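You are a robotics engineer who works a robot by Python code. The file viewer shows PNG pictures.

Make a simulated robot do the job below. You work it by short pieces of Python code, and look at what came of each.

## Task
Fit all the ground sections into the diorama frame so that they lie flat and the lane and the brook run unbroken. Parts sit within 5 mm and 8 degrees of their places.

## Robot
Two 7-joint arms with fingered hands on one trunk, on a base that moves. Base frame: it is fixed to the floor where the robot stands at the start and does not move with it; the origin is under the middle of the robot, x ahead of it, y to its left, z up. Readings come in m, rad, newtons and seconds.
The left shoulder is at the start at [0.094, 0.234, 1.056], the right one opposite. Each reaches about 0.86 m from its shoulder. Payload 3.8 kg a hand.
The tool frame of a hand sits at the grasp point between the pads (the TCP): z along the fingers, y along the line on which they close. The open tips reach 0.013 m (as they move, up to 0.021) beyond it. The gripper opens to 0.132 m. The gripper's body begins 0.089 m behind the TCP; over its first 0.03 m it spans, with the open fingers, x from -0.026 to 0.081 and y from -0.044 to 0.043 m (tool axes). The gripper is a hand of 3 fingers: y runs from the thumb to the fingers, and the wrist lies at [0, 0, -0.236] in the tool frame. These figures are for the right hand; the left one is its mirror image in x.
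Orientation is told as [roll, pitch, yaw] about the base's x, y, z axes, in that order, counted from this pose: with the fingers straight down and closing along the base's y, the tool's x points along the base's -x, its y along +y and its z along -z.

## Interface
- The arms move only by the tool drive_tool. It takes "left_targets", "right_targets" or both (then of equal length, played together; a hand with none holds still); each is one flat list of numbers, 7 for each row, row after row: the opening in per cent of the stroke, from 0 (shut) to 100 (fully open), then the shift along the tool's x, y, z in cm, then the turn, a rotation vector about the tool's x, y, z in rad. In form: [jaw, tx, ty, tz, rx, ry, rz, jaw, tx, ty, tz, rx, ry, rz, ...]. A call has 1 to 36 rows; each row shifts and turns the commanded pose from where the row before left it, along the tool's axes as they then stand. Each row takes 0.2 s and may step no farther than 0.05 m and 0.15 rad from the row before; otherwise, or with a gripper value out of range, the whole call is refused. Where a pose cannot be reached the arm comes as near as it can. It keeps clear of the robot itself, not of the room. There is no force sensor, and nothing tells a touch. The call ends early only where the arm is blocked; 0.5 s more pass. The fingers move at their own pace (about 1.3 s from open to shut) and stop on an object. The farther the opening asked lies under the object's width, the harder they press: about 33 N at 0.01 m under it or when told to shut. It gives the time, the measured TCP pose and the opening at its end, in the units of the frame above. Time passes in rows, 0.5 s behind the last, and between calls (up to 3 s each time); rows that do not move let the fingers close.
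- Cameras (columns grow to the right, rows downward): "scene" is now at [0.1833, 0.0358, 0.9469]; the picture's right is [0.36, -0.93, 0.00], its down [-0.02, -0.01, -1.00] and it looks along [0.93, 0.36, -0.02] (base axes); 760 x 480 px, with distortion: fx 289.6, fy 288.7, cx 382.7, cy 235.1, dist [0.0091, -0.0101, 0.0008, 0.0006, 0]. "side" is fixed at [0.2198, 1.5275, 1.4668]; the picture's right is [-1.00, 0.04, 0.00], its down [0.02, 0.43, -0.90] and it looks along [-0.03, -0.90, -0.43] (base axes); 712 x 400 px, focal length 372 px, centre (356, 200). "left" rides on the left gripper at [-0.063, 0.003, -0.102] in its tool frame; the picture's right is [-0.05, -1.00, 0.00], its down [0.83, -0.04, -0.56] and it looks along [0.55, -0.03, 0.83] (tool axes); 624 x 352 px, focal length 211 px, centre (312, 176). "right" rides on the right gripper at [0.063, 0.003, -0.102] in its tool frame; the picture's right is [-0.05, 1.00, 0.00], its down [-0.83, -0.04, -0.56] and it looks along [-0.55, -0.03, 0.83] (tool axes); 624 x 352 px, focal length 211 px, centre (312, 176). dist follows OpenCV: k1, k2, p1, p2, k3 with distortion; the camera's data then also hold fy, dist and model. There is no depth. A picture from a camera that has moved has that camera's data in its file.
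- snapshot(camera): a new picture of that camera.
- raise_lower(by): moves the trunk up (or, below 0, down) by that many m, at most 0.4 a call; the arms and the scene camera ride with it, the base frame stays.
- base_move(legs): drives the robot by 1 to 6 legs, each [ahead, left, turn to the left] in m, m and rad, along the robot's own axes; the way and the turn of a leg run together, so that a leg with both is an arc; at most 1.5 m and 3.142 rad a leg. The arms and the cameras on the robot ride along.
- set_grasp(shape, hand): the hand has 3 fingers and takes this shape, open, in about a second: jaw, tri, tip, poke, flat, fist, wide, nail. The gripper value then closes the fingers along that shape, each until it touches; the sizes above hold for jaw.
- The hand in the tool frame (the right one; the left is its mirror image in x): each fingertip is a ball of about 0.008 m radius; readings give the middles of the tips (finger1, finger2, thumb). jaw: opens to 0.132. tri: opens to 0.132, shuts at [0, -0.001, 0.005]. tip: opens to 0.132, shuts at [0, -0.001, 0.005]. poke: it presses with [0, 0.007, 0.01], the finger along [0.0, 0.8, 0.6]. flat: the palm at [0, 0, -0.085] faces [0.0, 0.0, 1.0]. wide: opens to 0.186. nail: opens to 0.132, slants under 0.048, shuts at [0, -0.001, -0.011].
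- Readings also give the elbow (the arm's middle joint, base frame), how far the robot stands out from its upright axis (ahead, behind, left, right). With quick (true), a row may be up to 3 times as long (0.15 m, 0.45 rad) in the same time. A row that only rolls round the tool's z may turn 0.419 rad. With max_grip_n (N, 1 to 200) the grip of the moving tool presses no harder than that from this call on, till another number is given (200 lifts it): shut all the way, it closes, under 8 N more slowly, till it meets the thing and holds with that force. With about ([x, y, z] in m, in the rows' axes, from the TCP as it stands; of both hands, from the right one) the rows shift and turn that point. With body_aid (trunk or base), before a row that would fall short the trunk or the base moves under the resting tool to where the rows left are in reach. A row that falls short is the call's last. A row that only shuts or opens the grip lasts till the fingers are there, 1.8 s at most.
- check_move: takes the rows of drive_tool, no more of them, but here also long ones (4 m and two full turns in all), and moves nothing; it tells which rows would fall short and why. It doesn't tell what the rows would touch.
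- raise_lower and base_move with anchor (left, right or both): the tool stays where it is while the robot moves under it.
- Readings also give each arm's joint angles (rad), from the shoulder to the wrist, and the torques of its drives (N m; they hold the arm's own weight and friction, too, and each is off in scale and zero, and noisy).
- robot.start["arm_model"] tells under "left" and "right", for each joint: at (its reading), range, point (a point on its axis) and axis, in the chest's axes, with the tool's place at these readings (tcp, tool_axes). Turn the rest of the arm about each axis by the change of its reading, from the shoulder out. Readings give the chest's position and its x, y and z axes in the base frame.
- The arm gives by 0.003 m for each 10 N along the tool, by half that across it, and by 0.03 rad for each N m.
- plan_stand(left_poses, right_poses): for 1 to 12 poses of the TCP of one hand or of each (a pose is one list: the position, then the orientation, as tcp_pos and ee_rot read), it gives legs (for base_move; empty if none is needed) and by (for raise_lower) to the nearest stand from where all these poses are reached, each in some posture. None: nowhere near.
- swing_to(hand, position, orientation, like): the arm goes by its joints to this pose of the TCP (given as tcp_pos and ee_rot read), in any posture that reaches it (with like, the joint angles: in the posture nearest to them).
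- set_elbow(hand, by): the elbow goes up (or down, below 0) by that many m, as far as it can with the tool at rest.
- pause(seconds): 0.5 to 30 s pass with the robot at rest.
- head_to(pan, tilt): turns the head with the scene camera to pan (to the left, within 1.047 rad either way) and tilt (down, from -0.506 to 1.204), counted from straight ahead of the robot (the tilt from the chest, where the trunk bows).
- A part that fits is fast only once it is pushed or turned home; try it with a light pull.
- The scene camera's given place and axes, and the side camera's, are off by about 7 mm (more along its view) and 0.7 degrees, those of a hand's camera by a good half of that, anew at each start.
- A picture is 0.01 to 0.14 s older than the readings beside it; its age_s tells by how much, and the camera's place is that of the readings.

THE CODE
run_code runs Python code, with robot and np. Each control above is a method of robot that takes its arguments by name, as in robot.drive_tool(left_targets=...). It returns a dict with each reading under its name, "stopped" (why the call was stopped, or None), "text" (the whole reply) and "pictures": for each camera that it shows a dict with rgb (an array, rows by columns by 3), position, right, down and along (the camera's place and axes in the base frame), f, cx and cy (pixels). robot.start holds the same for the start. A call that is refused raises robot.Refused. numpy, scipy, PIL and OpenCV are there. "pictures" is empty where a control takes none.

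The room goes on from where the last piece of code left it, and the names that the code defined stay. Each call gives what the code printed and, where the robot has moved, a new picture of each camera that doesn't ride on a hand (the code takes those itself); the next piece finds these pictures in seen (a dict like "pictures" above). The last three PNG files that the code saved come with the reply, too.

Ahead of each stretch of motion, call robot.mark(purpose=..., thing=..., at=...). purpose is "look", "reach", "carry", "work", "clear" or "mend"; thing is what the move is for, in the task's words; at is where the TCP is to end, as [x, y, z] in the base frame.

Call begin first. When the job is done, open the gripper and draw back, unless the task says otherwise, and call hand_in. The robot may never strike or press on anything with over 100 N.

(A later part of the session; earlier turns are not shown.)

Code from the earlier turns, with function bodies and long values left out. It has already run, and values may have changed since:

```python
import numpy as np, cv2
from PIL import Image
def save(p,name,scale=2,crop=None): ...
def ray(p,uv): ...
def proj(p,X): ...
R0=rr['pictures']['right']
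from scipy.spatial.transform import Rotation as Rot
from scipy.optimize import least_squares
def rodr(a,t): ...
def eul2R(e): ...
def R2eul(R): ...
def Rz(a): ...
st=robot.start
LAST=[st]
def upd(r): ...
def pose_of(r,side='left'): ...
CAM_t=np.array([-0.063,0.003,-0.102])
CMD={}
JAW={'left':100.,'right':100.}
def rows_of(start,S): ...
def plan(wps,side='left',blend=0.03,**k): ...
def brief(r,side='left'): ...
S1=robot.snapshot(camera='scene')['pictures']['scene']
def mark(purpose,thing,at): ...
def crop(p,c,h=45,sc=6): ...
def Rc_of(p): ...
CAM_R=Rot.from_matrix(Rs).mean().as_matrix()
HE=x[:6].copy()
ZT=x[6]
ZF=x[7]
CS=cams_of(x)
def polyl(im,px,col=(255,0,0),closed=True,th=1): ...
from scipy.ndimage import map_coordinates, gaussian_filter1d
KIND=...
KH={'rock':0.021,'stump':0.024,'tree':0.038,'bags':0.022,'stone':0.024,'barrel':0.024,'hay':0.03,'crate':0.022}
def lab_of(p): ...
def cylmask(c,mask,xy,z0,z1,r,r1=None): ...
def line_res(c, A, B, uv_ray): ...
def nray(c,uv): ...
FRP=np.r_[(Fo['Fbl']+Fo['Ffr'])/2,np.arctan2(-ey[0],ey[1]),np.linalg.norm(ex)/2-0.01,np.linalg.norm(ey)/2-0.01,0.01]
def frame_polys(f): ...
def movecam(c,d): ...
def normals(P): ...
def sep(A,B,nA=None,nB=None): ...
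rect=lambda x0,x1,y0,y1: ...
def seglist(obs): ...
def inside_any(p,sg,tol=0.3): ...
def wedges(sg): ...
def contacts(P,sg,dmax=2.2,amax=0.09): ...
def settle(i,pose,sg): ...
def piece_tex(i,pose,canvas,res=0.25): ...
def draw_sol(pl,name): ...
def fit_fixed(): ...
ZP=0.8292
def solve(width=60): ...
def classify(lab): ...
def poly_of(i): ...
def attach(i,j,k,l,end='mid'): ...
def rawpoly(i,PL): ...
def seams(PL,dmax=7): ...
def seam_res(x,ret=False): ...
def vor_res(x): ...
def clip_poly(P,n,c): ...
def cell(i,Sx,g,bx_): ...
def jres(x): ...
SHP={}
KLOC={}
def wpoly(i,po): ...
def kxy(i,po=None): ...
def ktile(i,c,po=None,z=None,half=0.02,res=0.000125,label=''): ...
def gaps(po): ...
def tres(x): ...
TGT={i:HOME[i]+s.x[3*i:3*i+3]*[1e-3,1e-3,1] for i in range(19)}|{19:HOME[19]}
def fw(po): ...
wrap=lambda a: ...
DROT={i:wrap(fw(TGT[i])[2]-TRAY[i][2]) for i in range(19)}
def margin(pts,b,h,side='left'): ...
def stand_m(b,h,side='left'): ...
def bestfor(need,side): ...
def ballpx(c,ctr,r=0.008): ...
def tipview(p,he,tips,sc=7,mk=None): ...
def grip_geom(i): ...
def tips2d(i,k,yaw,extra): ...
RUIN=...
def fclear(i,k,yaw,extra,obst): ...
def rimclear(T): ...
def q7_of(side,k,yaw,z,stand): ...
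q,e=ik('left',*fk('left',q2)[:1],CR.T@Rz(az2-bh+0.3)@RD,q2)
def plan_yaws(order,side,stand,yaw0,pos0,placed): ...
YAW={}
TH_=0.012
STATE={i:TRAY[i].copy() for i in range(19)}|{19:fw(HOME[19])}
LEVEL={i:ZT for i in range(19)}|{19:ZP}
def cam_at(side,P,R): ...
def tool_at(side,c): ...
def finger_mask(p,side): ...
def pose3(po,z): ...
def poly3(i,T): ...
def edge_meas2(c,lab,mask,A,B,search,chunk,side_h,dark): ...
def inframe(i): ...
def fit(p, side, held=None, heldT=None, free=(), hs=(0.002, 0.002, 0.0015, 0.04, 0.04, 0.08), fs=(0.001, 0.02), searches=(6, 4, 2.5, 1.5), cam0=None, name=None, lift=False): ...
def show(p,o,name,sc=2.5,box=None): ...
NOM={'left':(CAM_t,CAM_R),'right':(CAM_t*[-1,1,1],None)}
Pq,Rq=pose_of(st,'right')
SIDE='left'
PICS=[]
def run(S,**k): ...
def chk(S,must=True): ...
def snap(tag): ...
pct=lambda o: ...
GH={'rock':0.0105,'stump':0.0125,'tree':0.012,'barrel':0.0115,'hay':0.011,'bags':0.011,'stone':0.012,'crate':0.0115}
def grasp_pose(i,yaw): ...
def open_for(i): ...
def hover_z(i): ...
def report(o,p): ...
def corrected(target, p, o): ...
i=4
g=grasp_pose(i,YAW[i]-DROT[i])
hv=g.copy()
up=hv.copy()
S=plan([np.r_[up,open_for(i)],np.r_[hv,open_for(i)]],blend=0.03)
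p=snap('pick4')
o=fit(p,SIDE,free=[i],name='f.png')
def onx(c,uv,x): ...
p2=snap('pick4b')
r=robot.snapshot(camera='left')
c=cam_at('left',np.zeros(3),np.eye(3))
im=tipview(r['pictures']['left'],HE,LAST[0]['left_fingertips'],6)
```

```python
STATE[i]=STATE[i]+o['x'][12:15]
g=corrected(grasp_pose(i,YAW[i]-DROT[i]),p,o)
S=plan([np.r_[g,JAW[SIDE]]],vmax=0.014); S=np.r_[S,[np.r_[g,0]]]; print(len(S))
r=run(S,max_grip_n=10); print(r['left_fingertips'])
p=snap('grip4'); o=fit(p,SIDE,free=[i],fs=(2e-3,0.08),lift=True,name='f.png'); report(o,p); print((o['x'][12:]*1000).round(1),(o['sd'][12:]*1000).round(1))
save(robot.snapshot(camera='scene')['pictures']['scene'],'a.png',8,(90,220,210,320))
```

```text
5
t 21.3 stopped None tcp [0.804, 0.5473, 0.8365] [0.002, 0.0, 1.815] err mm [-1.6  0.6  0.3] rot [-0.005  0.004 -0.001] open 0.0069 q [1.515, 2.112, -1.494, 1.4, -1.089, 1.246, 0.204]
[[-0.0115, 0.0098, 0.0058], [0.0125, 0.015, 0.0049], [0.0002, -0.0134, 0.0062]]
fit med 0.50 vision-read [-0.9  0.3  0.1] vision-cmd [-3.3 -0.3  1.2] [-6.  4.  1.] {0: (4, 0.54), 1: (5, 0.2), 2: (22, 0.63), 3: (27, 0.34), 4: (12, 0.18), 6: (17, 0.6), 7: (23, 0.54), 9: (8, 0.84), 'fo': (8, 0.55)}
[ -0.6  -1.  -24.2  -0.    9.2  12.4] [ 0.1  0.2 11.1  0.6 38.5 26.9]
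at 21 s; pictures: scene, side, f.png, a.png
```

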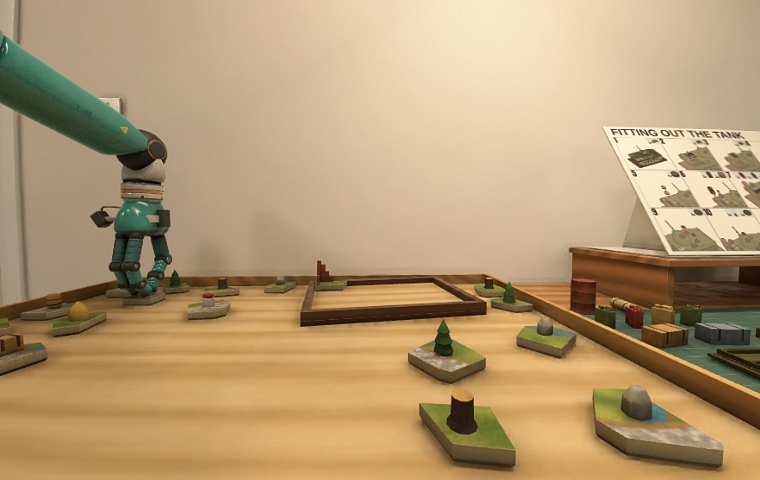

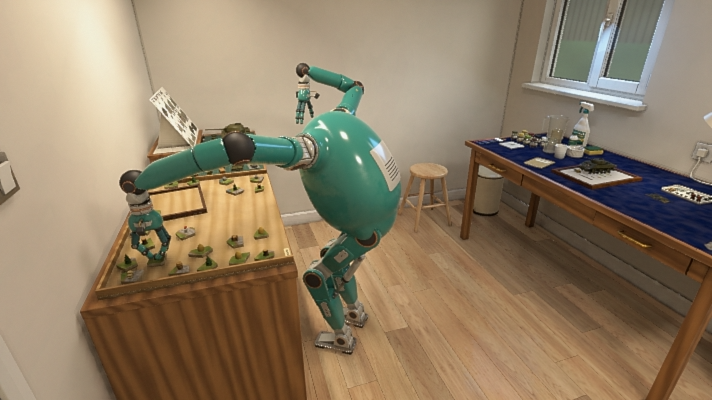

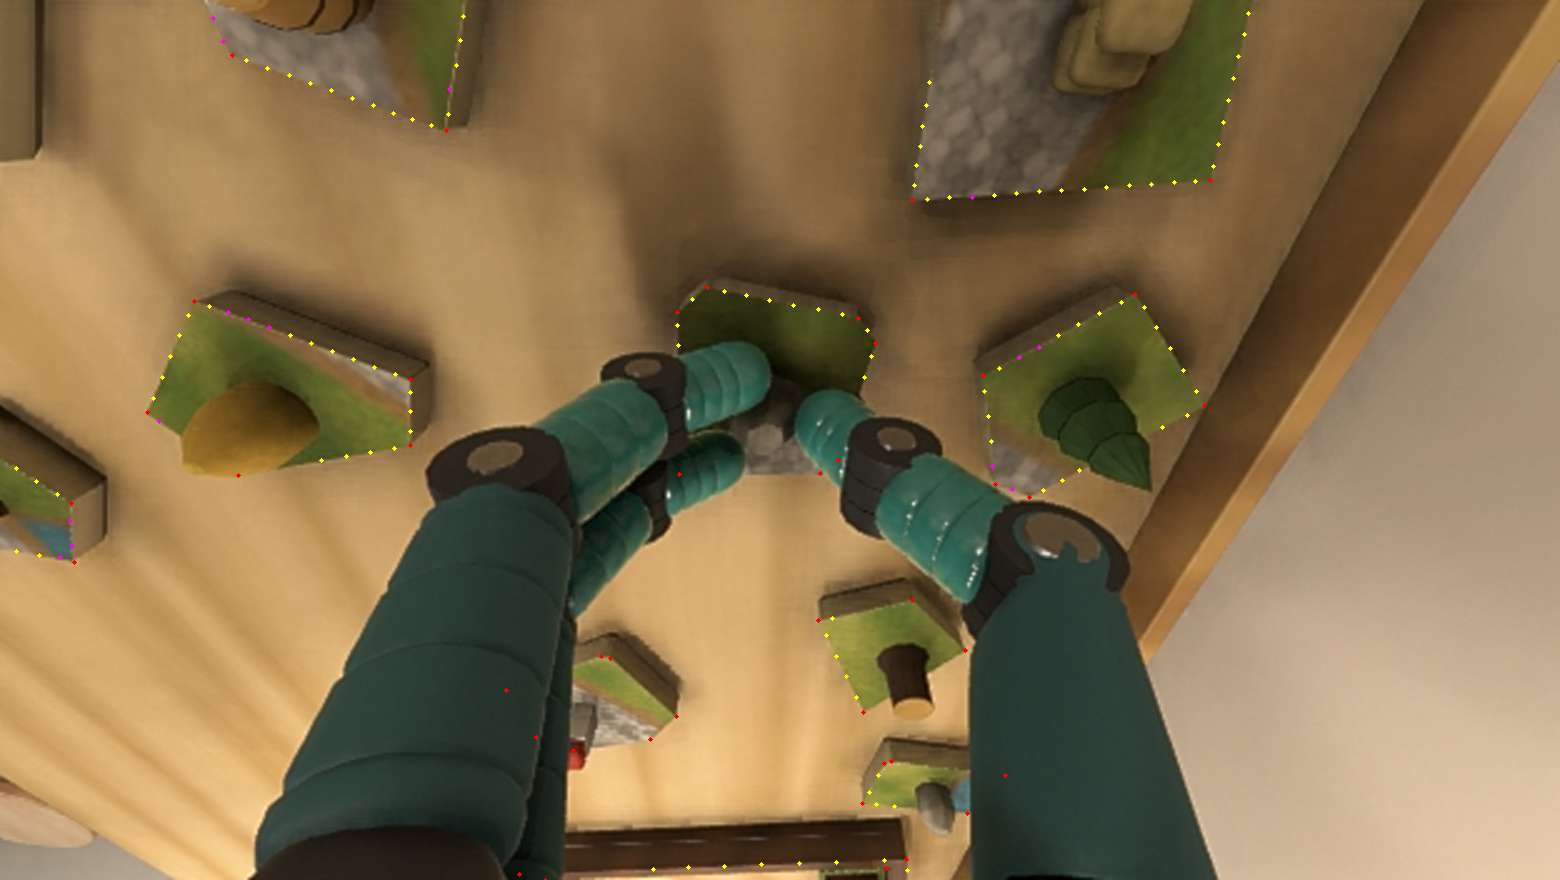

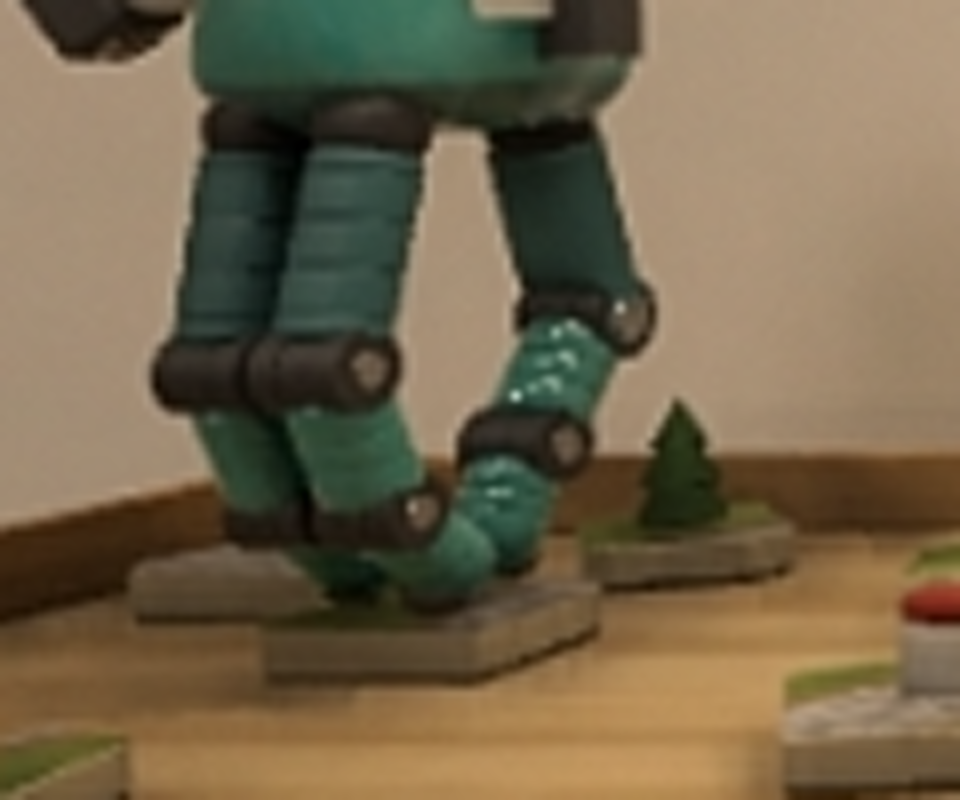

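```python
c=cam_at('left',np.zeros(3),np.eye(3)); qq=lambda u,v:((u+.5)/2.5-.5,(v+.5)/2.5-.5)
jf=[(onx(c,qq(*uv),x_)*1000).round(1) for uv,x_ in(((644,369),-0.0225),((494,456),-0.0235),((897,438),-0.0105),((1058,535),-0.0115))]; print(jf)
FT=np.array([9.8,24.4,74])/1e3; FD=np.array([[jf[0][1],jf[0][2]],[36.1,-19.4],[64.2,-24.7]])/1e3; FP=np.array([[jf[1][1],jf[1][2]],[44.8,-48.8],[53.1,-54.2]])/1e3
def finger_pts(t):
    sg=np.sign(t[1]); a=abs(t[1]); e=min(0,a-FT[0])
    return [np.array(t)]+[np.array([t[0],sg*(np.interp(a,FT,Z[:,0])+e+(dz if sg<0 else 0)),np.interp(a,FT,Z[:,1])]) for Z,dz in((FD,-0.001),(FP,0.004))]+[np.array([t[0],sg*0.03,-0.09])]
def finger_mask(p,side):
    hsv=cv2.cvtColor(p['rgb'],cv2.COLOR_RGB2HSV).astype(int); teal=((hsv[...,0]>=66)&(hsv[...,0]<=93)&(hsv[...,1]>50)).astype(np.uint8)
    m=np.zeros(teal.shape,np.uint8); c=cam_at(side,np.zeros(3),np.eye(3)); wide=m.copy(); ex=np.array([1,0,0])
    for t in p['read'][side+'_fingertips']:
        T,D_,P_,B_=finger_pts(t)
        for mm,e in((m,0),(wide,0.008)):
            for a,ra,b,rb in((T,0.0068,D_,0.0068),(D_-0.0065*ex,0.0088,D_+0.0065*ex,0.0088),(D_,0.0075,P_,0.0075),(P_-0.007*ex,0.0105,P_+0.007*ex,0.0105),(P_,0.009,B_,0.009)):
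                cv2.fillConvexPoly(mm,cv2.convexHull(np.round(np.r_[ballpx(c,a,ra+e),ballpx(c,b,rb+e)]).astype(np.int32)),1)
    return cv2.dilate(m|(cv2.morphologyEx(teal,cv2.MORPH_OPEN,np.ones((3,3)))&wide),np.ones((3,3),np.uint8))
PROF={'rock':([0,10,20],[9.5,9.5,4.5]),'stump':([0,4,22],[9.5,7.7,7.3]),'tree':([0,3,14,25,37],[8,10,9,6.5,0.5]),'barrel':([0,10,21],[8,9,7.5]),'hay':([0,9,18,25,29],[10,10.7,9,5.5,1]),
      'bags':([0,20],[13,9]),'stone':([0,23],[8,8]),'crate':([0,20],[13.5,13.5])}
def knobmask(c,mask,i,xy,z=None):
    z=ZT if z is None else z; hh,rr=PROF[KIND[i]]
    for k in range(len(hh)-1): cylmask(c,mask,xy,z+hh[k]/1e3,z+hh[k+1]/1e3,rr[k]/1e3+0.0008,rr[k+1]/1e3+0.0008)
def knob_discs(i,xy,z):
    hh,rr=PROF[KIND[i]]; h=np.linspace(0,hh[-1],7); return np.c_[np.tile(xy,(7,1)),z+h/1e3,np.interp(h,hh,rr)/1e3]
RUIND=np.array([[*q_,ZP+h_,0.006] for q_,h in RUIN for h_ in np.linspace(0,h,6)])
def obstacles(skip=None): return np.concatenate([knob_discs(j,kxy(j,STATE[j]),LEVEL[j]) for j in range(19) if j!=skip]+[RUIND])
def hand_spheres(tips):
    out=[]
    for t in tips:
        T,D_,P_,B_=finger_pts(t)
        out+=[np.r_[T+(D_-T)*f,0.008] for f in(0,.33,.66)]+[np.r_[D_+[s_,0,0],0.008] for s_ in(-0.004,0.004)]+[np.r_[D_+(P_-D_)*f,0.0085] for f in(.33,.66,1)]
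    return np.array(out)
def tips_for(i,extra):
    yf,yt,d,_=grip_geom(i); return [[0.012,yf+d+extra,0.0057],[-0.012,yf+d+extra,0.0057],[0,-yt+d-extra,0.0057]]
def sph_clear(Sw,rad,Ob):
    dh=np.maximum(0,np.linalg.norm(Sw[:,None,:2]-Ob[None,:,:2],axis=2)-Ob[None,:,3]); return (np.hypot(dh,Sw[:,None,2]-Ob[None,:,2])-rad[:,None]).min()
def path_clear(S,tips,held=None,hT=None,skip=None):
    Ob=obstacles(held if held is not None else skip); HS=hand_spheres(tips); pts=np.r_[[np.r_[CMD[SIDE],0]],S]; cf=cp=1
    for a,b in zip(pts[:-1],pts[1:]):
        for f in(.25,.5,.75,1):
            s=a+(b-a)*f; R=eul2R(s[3:6]); cf=min(cf,sph_clear(HS[:,:3]@R.T+s[:3],HS[:,3],Ob))
            if held is not None:
                V=poly3(held,(s[:3]+R@hT[0],R@hT[1])); n=normals(V[:,:2]); dh=np.maximum(0,((Ob[:,None,:2]-V[None,:,:2])*n[None]).sum(2).max(1)-Ob[:,3])
                cp=min(cp,np.hypot(dh,np.maximum(0,V[:,2].min()-TH_-Ob[:,2])).min())
    return cf,cp
def in_hand(o,i): T=o['Ts'][i]; return (o['R'].T@(T[0]-o['P']),o['R'].T@T[1])
def tool_for(i,hT,po,z,yaw_near):
    R=Rz(po[2])@hT[1].T; e=R2eul(R); e[2]=yaw_near+wrap(e[2]-yaw_near); return np.r_[np.r_[po[:2],z]-R@hT[0],e]
o=fit(p,SIDE,free=[i],fs=(2e-3,0.08)); report(o,p); HT=in_hand(o,i); print((o['x'][12:]*1000).round(1),(o['sd'][12:]*1000).round(2),'handle in tool',((HT[0]+HT[1]@np.r_[KLOC[i],0])*1000).round(1))
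PG_=p
OFFS=np.array([-0.0015,0,0.0005])
def carry_path(i,hT,zc=0.912,gap=0.005):
    t=tool_for(i,hT,fw(TGT[i]),ZP+TH_+gap,YAW[i]); t[:3]-=OFFS; a=CMD[SIDE].copy()
    while True:
        a[2]=zc; b=t.copy(); b[2]=zc
        zs,ze=CMD[SIDE][2],t[2]; x0,x1=a[:2].copy(),t[:2].copy()
        vz=lambda D:np.minimum(0.018+0.6*(np.abs(D[:,2]-zs)+np.linalg.norm(D[:,:2]-x0,axis=1)),0.014+0.5*(np.abs(D[:,2]-ze)+np.linalg.norm(D[:,:2]-x1,axis=1)))
        S=plan([np.r_[a,0],np.r_[b,0],np.r_[t,0]],side=SIDE,blend=0.035,vz=vz,v0=0.5,v1=0.4,acc=0.5)
        cf,cp=path_clear(S,LAST[0][SIDE+'_fingertips'],i,hT); ce=path_clear_at(t,i,hT)
        if (cp>min(0.007,ce[1]-0.001) and cf>min(0.007,ce[0]-0.001)) or zc>0.94: break
        zc+=0.006
    print('carry rows',len(S),'z',round(zc,3),'clear',round(cf*1e3,1),round(cp*1e3,1)); return S,t
def path_clear_at(t,i,hT):
    keep=CMD[SIDE].copy(); a=t.copy(); a[2]+=0.04; CMD[SIDE]=a; r_=path_clear(np.array([np.r_[t+[0,0,0.02,0,0,0],0],np.r_[t,0]]),LAST[0][SIDE+'_fingertips'],i,hT); CMD[SIDE]=keep; return r_
S,t=carry_path(i,HT); chk(S)
mark('carry','ground section',t-[0,0,0.017,0,0,0]); r=run(S); print(r['left_fingertips'])
p=snap('hover4'); o=fit(p,SIDE,held=i,heldT=HT,hs=(1e-3,1e-3,0.5e-3,0.02,0.02,0.03),name='f.png'); report(o,p); print((o['x'][6:12]*1000).round(1),(o['sd'][:12]*1000).round(2))
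Image.fromarray(np.hstack([crop(PG_,(310,155),55,7),crop(p,(310,155),55,7)])).save('z.png')
save(robot.snapshot(camera='scene')['pictures']['scene'],'a.png',7,(290,220,490,340))
```

```text
[array([-22.5,  23.6, -18.4]), array([-23.5,  36.2, -46.6]), array([-10.5, -22.5, -18. ]), array([-11.5, -41.5, -43.8])]
fit med 0.45 vision-read [-0.9  0.3  0.1] vision-cmd [-3.3 -0.3  1.2] [-6.  4.  1.] {0: (7, 0.46), 1: (12, 0.19), 2: (21, 0.65), 3: (27, 0.35), 4: (14, 0.22), 5: (7, 0.28), 6: (17, 0.58), 7: (24, 0.56), 9: (8, 0.93), 'fo': (7, 0.51)}
[ -0.6  -1.1 -20.2] [0.09 0.05 4.92] handle in tool [ 1.4  2.5 16.1]
carry rows 15 z 0.912 clear 32.9 13.1
t 24.7 stopped None tcp [0.9354, 0.1494, 0.8621] [0.005, 0.0, 0.522] err mm [-1.4 -0.8  0.3] rot [0.003 0.    0.001] open 0.0063 q [1.829, 1.25, -1.141, 1.251, -1.534, 1.651, -0.253]
[[-0.0118, 0.0061, 0.004], [0.0116, 0.0126, 0.0036], [0.0007, -0.0098, 0.0027]]
fit med 0.33 vision-read [ 0.3  0.7 -0.5] vision-cmd [-1.7 -0.3 -0.5] [ 3. -2. -1.] {13: (22, 2.08), 14: (7, 0.29), 15: (5, 0.19), 16: (9, 0.56), 19: (22, 1.09), 4: (14, 0.43), 'fo': (51, 0.28), 'fi': (54, 0.14)}
[  1.2  -0.5   0.2  28.6 -20.1  80.6] [ 0.05  0.07  0.04  0.29  0.27  0.21  0.15  0.1   0.31 16.74  6.37  7.74]
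at 25 s; pictures: scene, side, f.png, z.png, a.png
```

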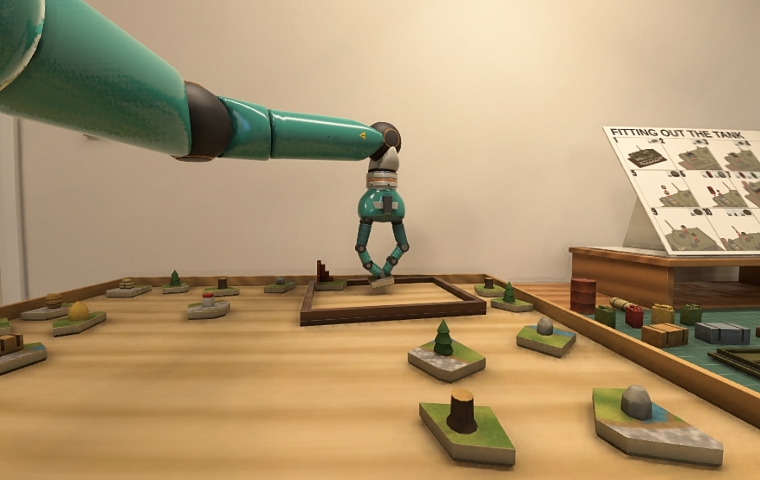

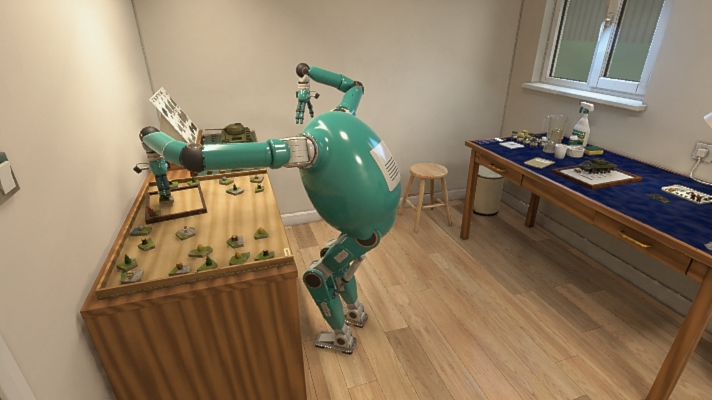

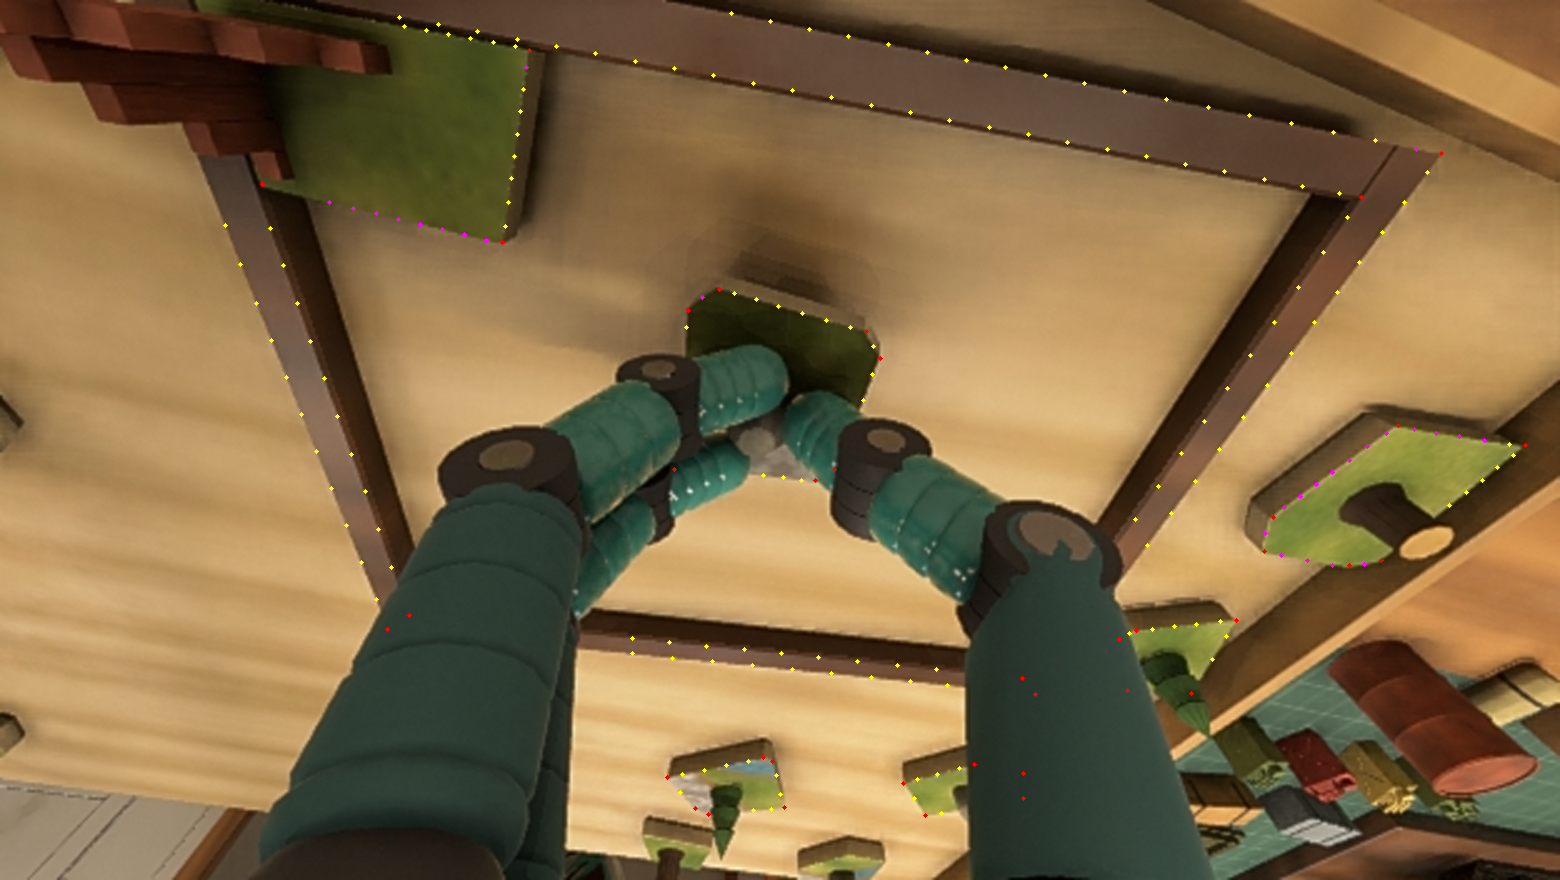

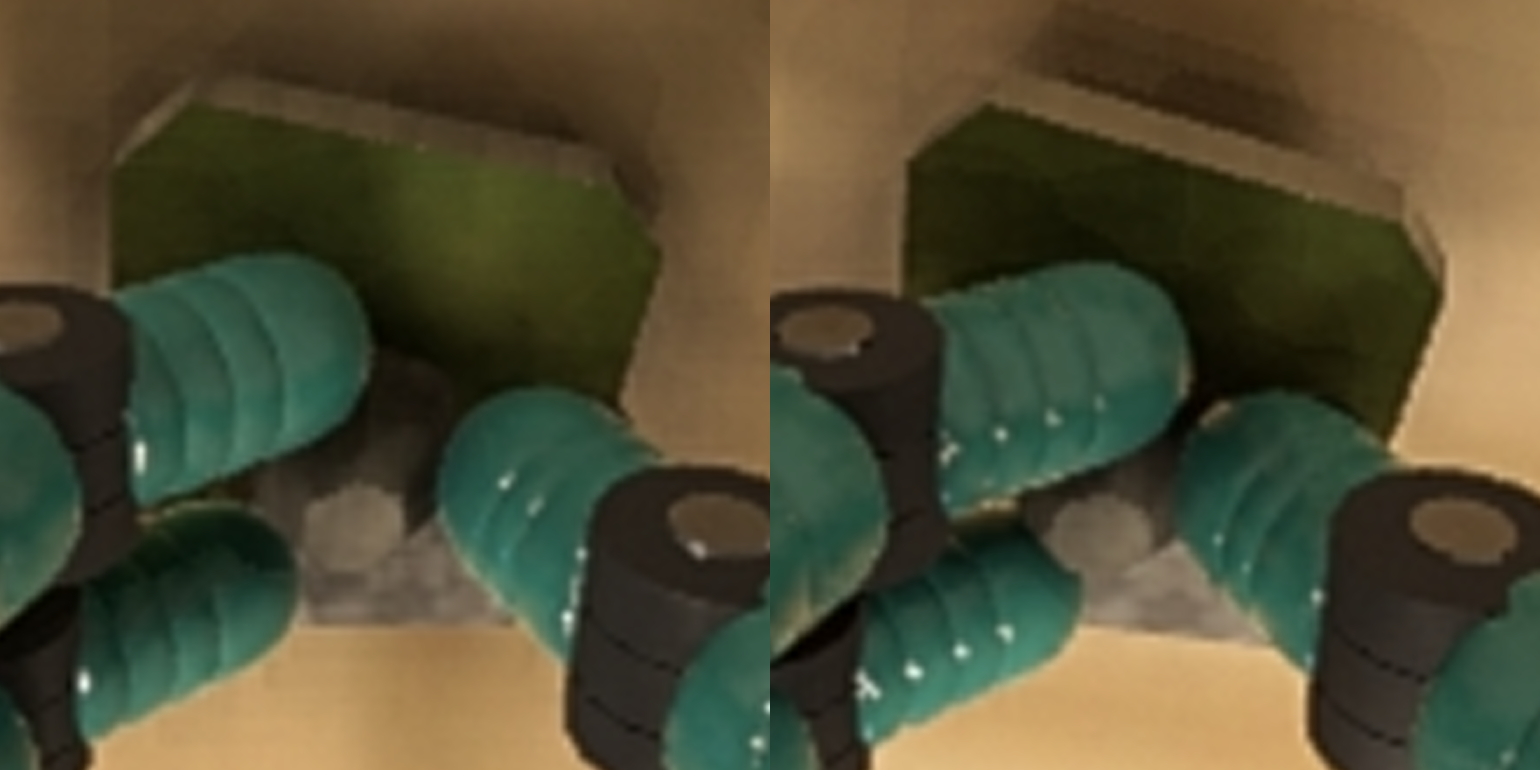

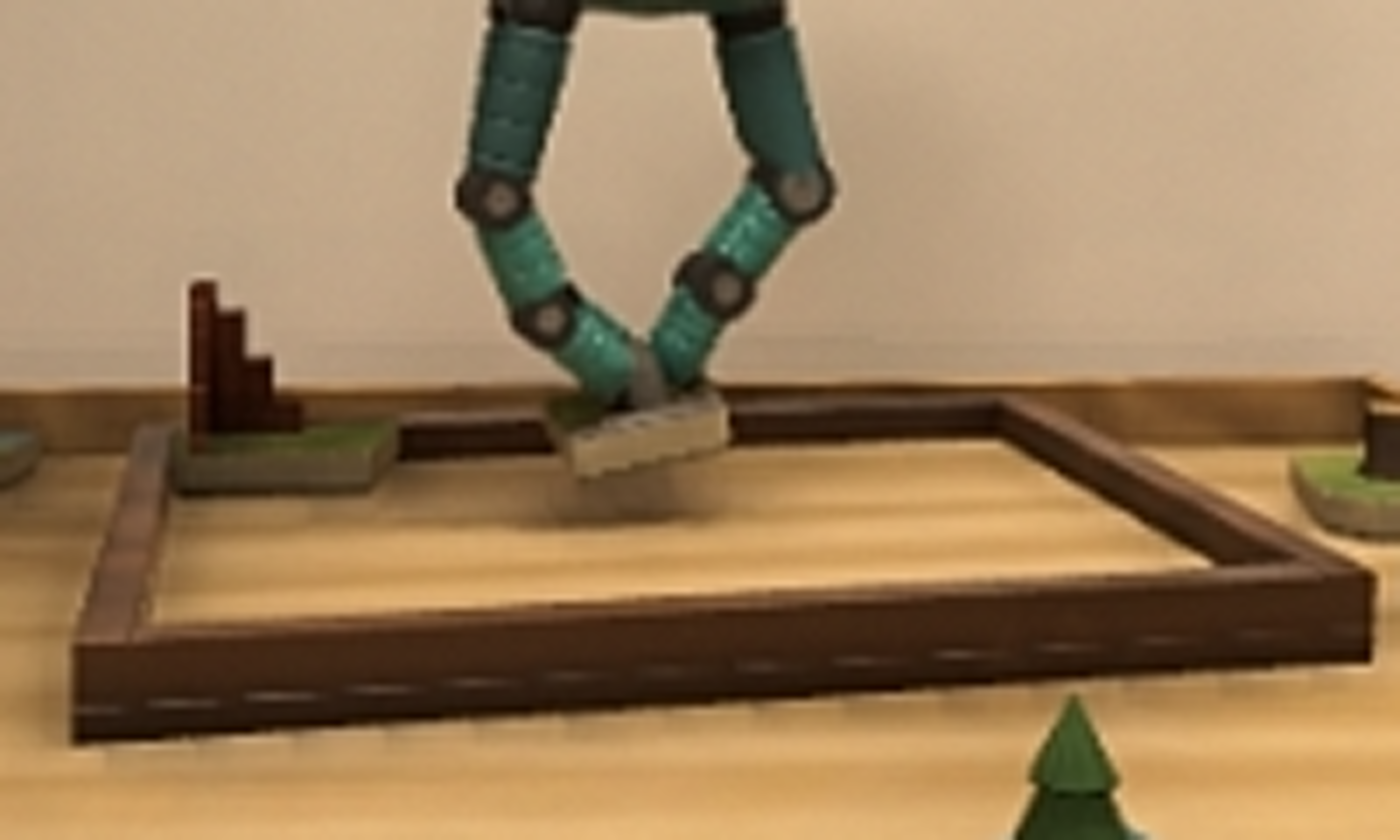

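```python
def lower_edge_height():
    out=[]
    for pp,oo in((PG_,fit(PG_,'left',held=None,free=[4,2,7,3,6])),):
        c=oo['cam']; lab=lab_of(pp)
        for k in(2,7,3,6,1):
            V=oo['Vs'][k]; n=normals(V[:,:2])
            for j in range(len(V)):
                A,B=V[j]-[0,0,0.0105],V[(j+1)%len(V)]-[0,0,0.0105]; nr=np.r_[n[j],0]; d=(c['position']-A)@nr
                if d<0.03: continue
                zs=[]
                for uv,w in edge_meas2(c,lab,oo['mask'],A,B,2.5,12,0,False):
                    rr=ray(c,uv)[0]; zs.append(V[0,2]-(c['position'][2]-rr[2]*d/(rr@nr)))
                if zs: print(k,j,round(np.degrees(np.arctan2(d,c['position'][2]-A[2]))),(np.array(zs)*1000).round(1))
lower_edge_height()
c=CS['S1']; im=cv2.resize(c['rgb'],None,fx=8,fy=8,interpolation=cv2.INTER_CUBIC)
for k in(17,18):
    V=poly3(k,pose3(STATE[k],ZT))
    for dz,col in((0,(255,0,0)),(0.010,(0,255,255)),(0.012,(255,0,255))): polyl(im,(proj(c,V-[0,0,dz])+.5)*8-.5,col)
Image.fromarray(np.hstack([im[380*8:475*8,410*8:520*8],im[380*8:475*8,615*8:730*8]])).save('z.png')
```

```text
2 4 31 [8.7 8.9 8.9 8.7]
7 0 27 [12.1 11.8]
7 1 37 [10.1  8.3  8.2 10.  10.  10.  10. ]
6 3 23 [9.4]
1 2 24 [7.4]
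1 3 49 [10.4 10.4 10.4]
at 25 s; pictures: z.png
```

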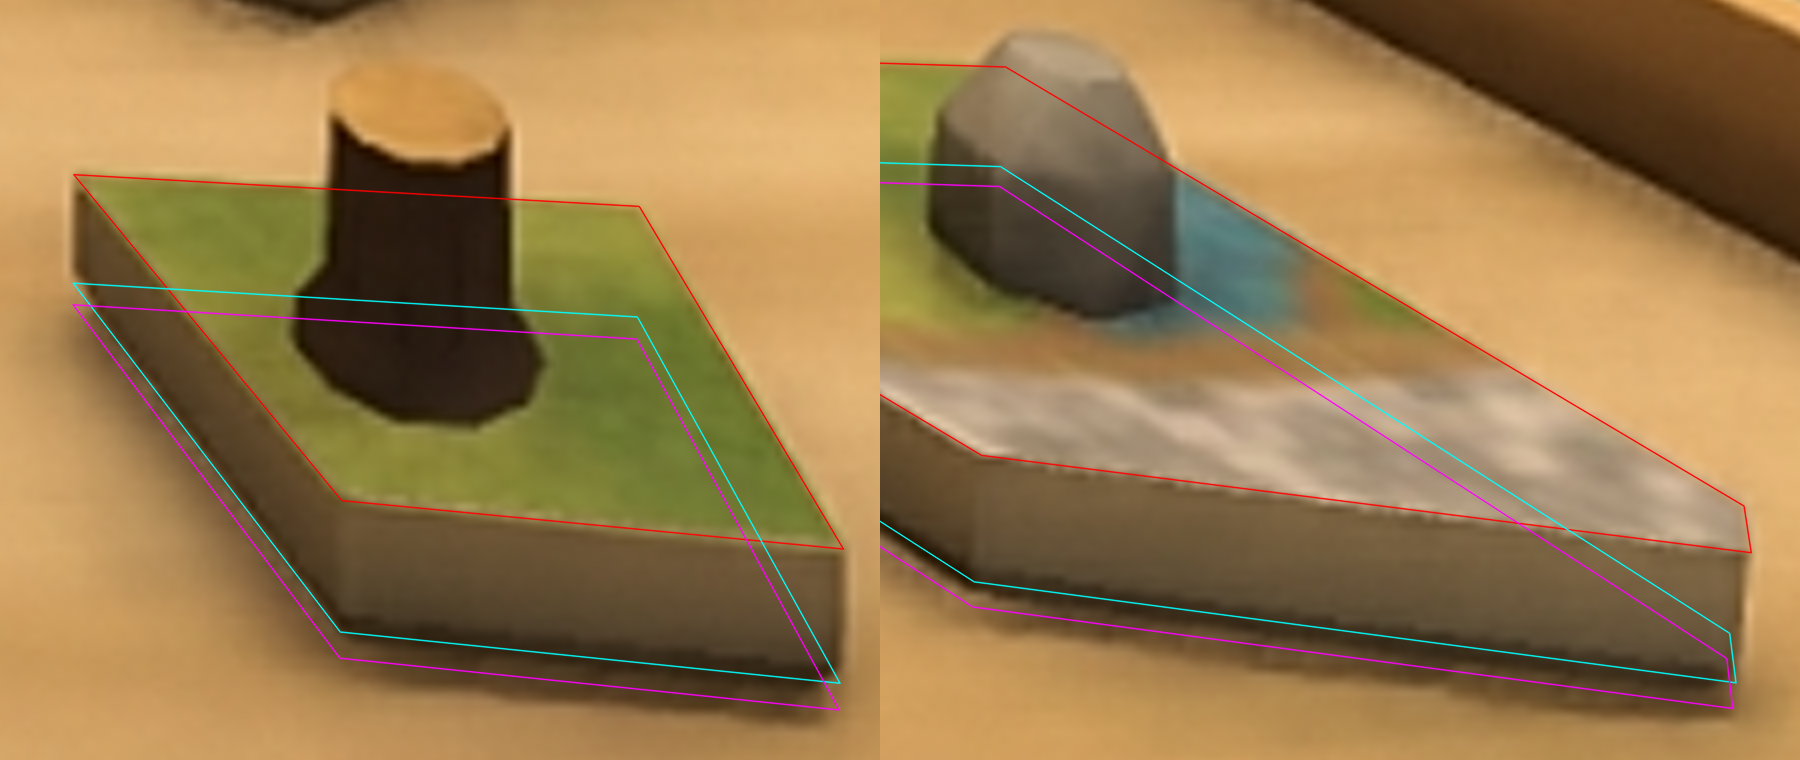

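```python
def meas_line(c,lab,mask,A,B,out3,search,chunk,sign=0,trim=2.0):
    if min((A-c['position'])@c['along'],(B-c['position'])@c['along'])<0.03: return []
    a,b=proj(c,np.array([A,B])); L=np.linalg.norm(b-a); H_,W_=mask.shape
    if L<2*trim+1 or L>1500: return []
    t=(b-a)/L; n=np.array([t[1],-t[0]]); M_=(A+B)/2; m=proj(c,np.array([M_,M_+out3*1e-3]))
    if (m[1]-m[0])@n<0: n=-n
    s=np.arange(trim,L-trim+.01,1.0); pts=a+s[:,None]*t; ok_=np.ones(len(s),bool)
    for o_ in(-1.5,0,1.5):
        q=pts+o_*n; ok_&=(q[:,0]>1)&(q[:,0]<W_-2)&(q[:,1]>1)&(q[:,1]<H_-2); qi=np.clip(np.round(q).astype(int),0,[W_-1,H_-1]); ok_&=mask[qi[:,1],qi[:,0]]==0
    idx=np.where(ok_)[0]; out=[]; OF=np.arange(-search-2.5,search+2.51,0.25)
    if len(idx)<2: return []
    for run_ in np.split(idx,np.where(np.diff(idx)>1)[0]+1):
        if len(run_)<2: continue
        for ch in np.array_split(run_,max(1,int(round(len(run_)/chunk)))):
            q=pts[ch][:,None,:]+OF[None,:,None]*n
            pr=np.stack([map_coordinates(lab[...,k],[q[...,1],q[...,0]],order=1,mode='nearest').mean(0) for k in range(3)],1)
            dv=gaussian_filter1d(pr,1.5,axis=0,order=1)*4; g=np.linalg.norm(dv*[0.6,1.6,1.2],axis=1)
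            pk=np.where((g[1:-1]>=g[:-2])&(g[1:-1]>g[2:])&(np.abs(OF[1:-1])<=search)&(g[1:-1]>2))[0]+1
            if sign: pk=pk[dv[pk,0]*sign>0]
            if not len(pk): continue
            k=pk[np.argmax(g[pk]*np.exp(-0.5*(OF[pk]/(search*0.6))**2))]
            out.append((pts[ch].mean(0)+(OF[k]+0.25*0.5*(g[k-1]-g[k+1])/(g[k-1]-2*g[k]+g[k+1]))*n,np.sqrt(len(ch)/7)*min(1,g[k]/6)))
    return out
def cam_delta(c,c2):
    Ra,Rb=Rc_of(c),Rc_of(c2); return Ra.T@(c2['position']-c['position']),Ra.T@Rb
SCAL=cam_delta(S1,CS['S1'])
def scene_cam(searches=(4,2.5,1.5,1.2),held=None,spheres=None):
    s=dict(robot.snapshot(camera='scene')['pictures']['scene']); Ra=Rc_of(s); Rb=Ra@SCAL[1]
    c0=s|dict(position=s['position']+Ra@SCAL[0],right=Rb[:,0],down=Rb[:,1],along=Rb[:,2]); lab=lab_of(c0); d=np.zeros(6); fo,fi=frame_polys(FRP)
    lines=[]
    for i in STATE:
        if i==held or inframe(i): continue
        V=poly3(i,pose3(STATE[i],LEVEL[i])); n=normals(V[:,:2]); cp=c0['position']
        if (V[0]-cp)@c0['along']<0.1 or abs(proj(c0,V[0])[0,0]-380)>400: continue
        fac=((cp[:2]-V[:,:2])*n).sum(1)>0
        for j in range(len(V)):
            lines.append((V[j],V[(j+1)%len(V)],np.r_[n[j],0],0))
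            if fac[j]!=fac[j-1]: lines.append((V[j]-[0,0,.0005],V[j]-[0,0,.0085],np.r_[n[j]+n[j-1],0],0))
    n=normals(fo)
    for j in range(4):
        lines.append((np.r_[fo[j],ZF],np.r_[fo[(j+1)%4],ZF],np.r_[n[j],0],0))
    for j in(1,2): lines.append((np.r_[fo[j],ZF-0.001],np.r_[fo[j],ZT-0.011],np.r_[n[j]+n[j-1],0],0))
    for s_ in searches:
        c=movecam(c0,d); m=np.zeros(lab.shape[:2],np.uint8)
        for i in range(19):
            if i!=held: knobmask(c,m,i,kxy(i,STATE[i]),LEVEL[i])
        ms=[(A,B,uv,w) for A,B,o3,sg in lines for uv,w in meas_line(c,lab,m,A,B,o3,s_,10,sg,1.5)]
        A,B,UV,w=[np.array(a) for a in zip(*ms)]; NR=nray(c,UV)
        r=least_squares(lambda d:np.r_[line_res(movecam(c0,d),A,B,NR)*w/0.3,d/np.r_[[1.5e-3]*3,[4e-3]*3]],d,loss='cauchy',f_scale=max(1.5,s_),x_scale=1e-3); d=r.x
    c=movecam(c0,d); c['d']=d; c['med']=np.median(np.abs(r.fun[:-6])); return c
def fit_held(p,o,sc,i,T0,sig=(1.5e-3,1.5e-3,1.5e-3,0.1,0.1,0.1),searches=(5,3.5,2.5,1.5,1.3),name=None,use_scene=True):
    # T0: start and prior pose in the world; turns are about the handle's grip point
    ch=o['cam']; lab=lab_of(p); fm=finger_mask(p,SIDE); piv=T0[0]+T0[1]@np.r_[KLOC[i],GH[KIND[i]]]; x=np.zeros(9); sig=np.r_[sig,0.6e-3,0.6e-3,0.5e-3]
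    def T_of(x): Rm=Rot.from_rotvec(x[3:6]).as_matrix(); return piv+x[:3]+Rm@(T0[0]-piv),Rm@T0[1]
    sm=np.zeros((480,760),np.uint8)
    for s in hand_spheres(p['read'][SIDE+'_fingertips']): cv2.fillConvexPoly(sm,np.round(ballpx(sc,o['R']@s[:3]+o['P'],s[3])).astype(np.int32),1)
    n2=normals(SHP[i]); Vl=np.c_[SHP[i],np.zeros(len(n2))]; dz=np.array([0,0,1.]); N=len(Vl)
    def solid(c,m,T):
        hh,rr=PROF[KIND[i]]; a=np.linspace(0,2*np.pi,14,endpoint=False)
        for k in range(len(hh)-1):
            X=np.concatenate([np.c_[KLOC[i][0]+(rr[k_]+.6)/1e3*np.cos(a),KLOC[i][1]+(rr[k_]+.6)/1e3*np.sin(a),np.full(14,hh[k_]/1e3)] for k_ in(k,k+1)])
            cv2.fillConvexPoly(m,cv2.convexHull(np.round(proj(c,X@T[1].T+T[0])).astype(np.int32)),1)
    for s_ in searches:
        T=T_of(x); obs_=[]
        for ci,(c,lb,m0) in enumerate(((ch,lab,fm),(sc,lab_of(sc),sm))[:1+use_scene]):
            m=m0.copy(); cl=T[1].T@(c['position']-T[0]); solid(c,m,T); low=m0.copy()*(ci==0)
            if ci:
                dd=np.linalg.norm(T[0]-c['position'])
                for k in range(19):
                    if k!=i and np.linalg.norm(STATE[k][:2]-c['position'][:2])<dd:
                        knobmask(c,m,k,kxy(k,STATE[k]),LEVEL[k]); knobmask(c,low,k,kxy(k,STATE[k]),LEVEL[k])
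            fac=((cl[:2]-SHP[i])*n2).sum(1); ln=[]
            for j in range(N):
                a,b,n3=Vl[j],Vl[(j+1)%N],np.r_[n2[j],0]
                if ci==0:
                    sw=0.009*fac[j]/cl[2]/0.00065; ln.append((a,b,n3,0,m,0.4 if 0.3<sw<2.5 else 1,9))
                    if sw>2.5: ln.append((a-0.0092*dz,b-0.0092*dz,n3,0,m,0.5,9))
                else:
                    if fac[j]>0.1: ln.append((a,b,dz,0,m,0.6,7)); ln.append((a-0.0116*dz,b-0.0116*dz,-dz,1,low,0.6,7))
                    if (fac[j]>0)!=(fac[j-1]>0): ln.append((a-0.0005*dz,a-0.0085*dz,np.r_[n2[j]+n2[j-1],0],0,low,0.8,7))
            for a,b,o3,sg,mm,wt,chunk in ln:
                for uv,w in meas_line(c,lb,mm,T[1]@a+T[0],T[1]@b+T[0],T[1]@o3,s_ if ci==0 else max(1.2,s_*0.5),chunk,sg,2 if ci==0 else 1): obs_.append((ci,a,b,uv,w*wt,nray(c,uv)[0]))
        ci_,A,B,UV,w,NR=[np.array(a) for a in zip(*obs_)]
        def res(x):
            T=T_of(x); r=np.zeros(len(w))
            for ci,c in enumerate((ch,sc)):
                k=ci_==ci
                if k.any(): r[k]=line_res(c,A[k]@T[1].T+T[0]+ci*x[6:],B[k]@T[1].T+T[0]+ci*x[6:],NR[k])*w[k]/0.22
            return np.r_[r,x/sig]
        r0=res(x); J=np.stack([(res(x+1e-6*np.eye(9)[k])-r0)/1e-6 for k in range(9)],1); nm=len(w); dx=np.zeros(9)
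        for sc_ in(max(1.5,2*s_),)*2+(max(1.5,s_),)*2+(max(1.5,s_/2),)*3:
            r=r0+J@dx; ww=np.ones(len(r)); ww[:nm]=1/(1+(r[:nm]/sc_)**2); Hh=J.T@(J*ww[:,None]); dx=-np.linalg.solve(Hh,J.T@(ww*r0))
        x=x+dx
    T=T_of(x); r=res(x)[:nm]; sd_=np.sqrt(np.diag(np.linalg.inv(Hh)))
    print('held d',(x*1e3).round(1),'sd',(sd_[:6]*1e3).round(1),'n',[int((ci_==k).sum()) for k in(0,1)],'med',[float(np.median(np.abs(r[ci_==k])).round(2)) for k in(0,1) if (ci_==k).any()],'tilt deg',np.degrees(T[1][:2,2]).round(1))
    if name:
        ims=[]
        for ci,(c,pp,h,scl) in enumerate(((ch,p,70,6),(sc,sc,30,14))):
            ctr=np.round(proj(c,T[0])[0]); im=crop(pp,ctr,h,scl).copy(); f=lambda uv:(np.atleast_2d(uv)-ctr+h)*scl
            for z_ in(0,0.0092 if ci==0 else 0.0116):
                for q_ in f(proj(c,(Vl-z_*dz)@T[1].T+T[0]+ci*x[6:])): cv2.circle(im,tuple(np.round(q_).astype(int)),3,(255,0,0) if z_==0 else (0,200,255),-1)
            for uv,r_ in zip(UV[ci_==ci],r[ci_==ci]): cv2.circle(im,tuple(np.round(f(uv)[0]).astype(int)),3,(255,255,0) if abs(r_)<1.5 else (255,0,255),-1)
            ims.append(im)
        Image.fromarray(np.hstack(ims)).save(name)
    return T,sd_
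sc=scene_cam(held=i); print((sc['d']*1e3).round(1),sc['med'])
T0=o['Ts'][i]; ax=o['R'][:,0]
for tl in(0,0.15):
    Rm=rodr(ax,tl); piv=T0[0]+T0[1]@np.r_[KLOC[i],0.01]
    T,sd_=fit_held(p,o,sc,i,(piv+Rm@(T0[0]-piv),Rm@T0[1]),name='h%d.png'%(tl>0)); print(T[0],np.arctan2(T[1][1,0],T[1][0,0]))
```

```text
[ 0.  -0.1 -0.1 -0.2 -0.3  0.4] 0.537803304879643
held d [ -0.4   0.8  -0.5 -86.3 -41.   30.    0.1   0.1   0.3] sd [ 0.1  0.2  0.3 17.1  9.3  8.4] n [20, 5] med [0.41, 0.57] tilt deg [-4.3  5.6]
[0.93207703 0.15087978 0.84445955] 0.3676432595315341
held d [-0.4  0.8 -0.5 36.3 32.9 32.2  0.1  0.1  0.3] sd [ 0.1  0.2  0.3 17.4  9.   8.3] n [20, 5] med [0.37, 0.63] tilt deg [-4.5  5.9]
[0.93208436 0.15087244 0.84444942] 0.3706183783514355
at 25 s; pictures: h0.png, h1.png
```

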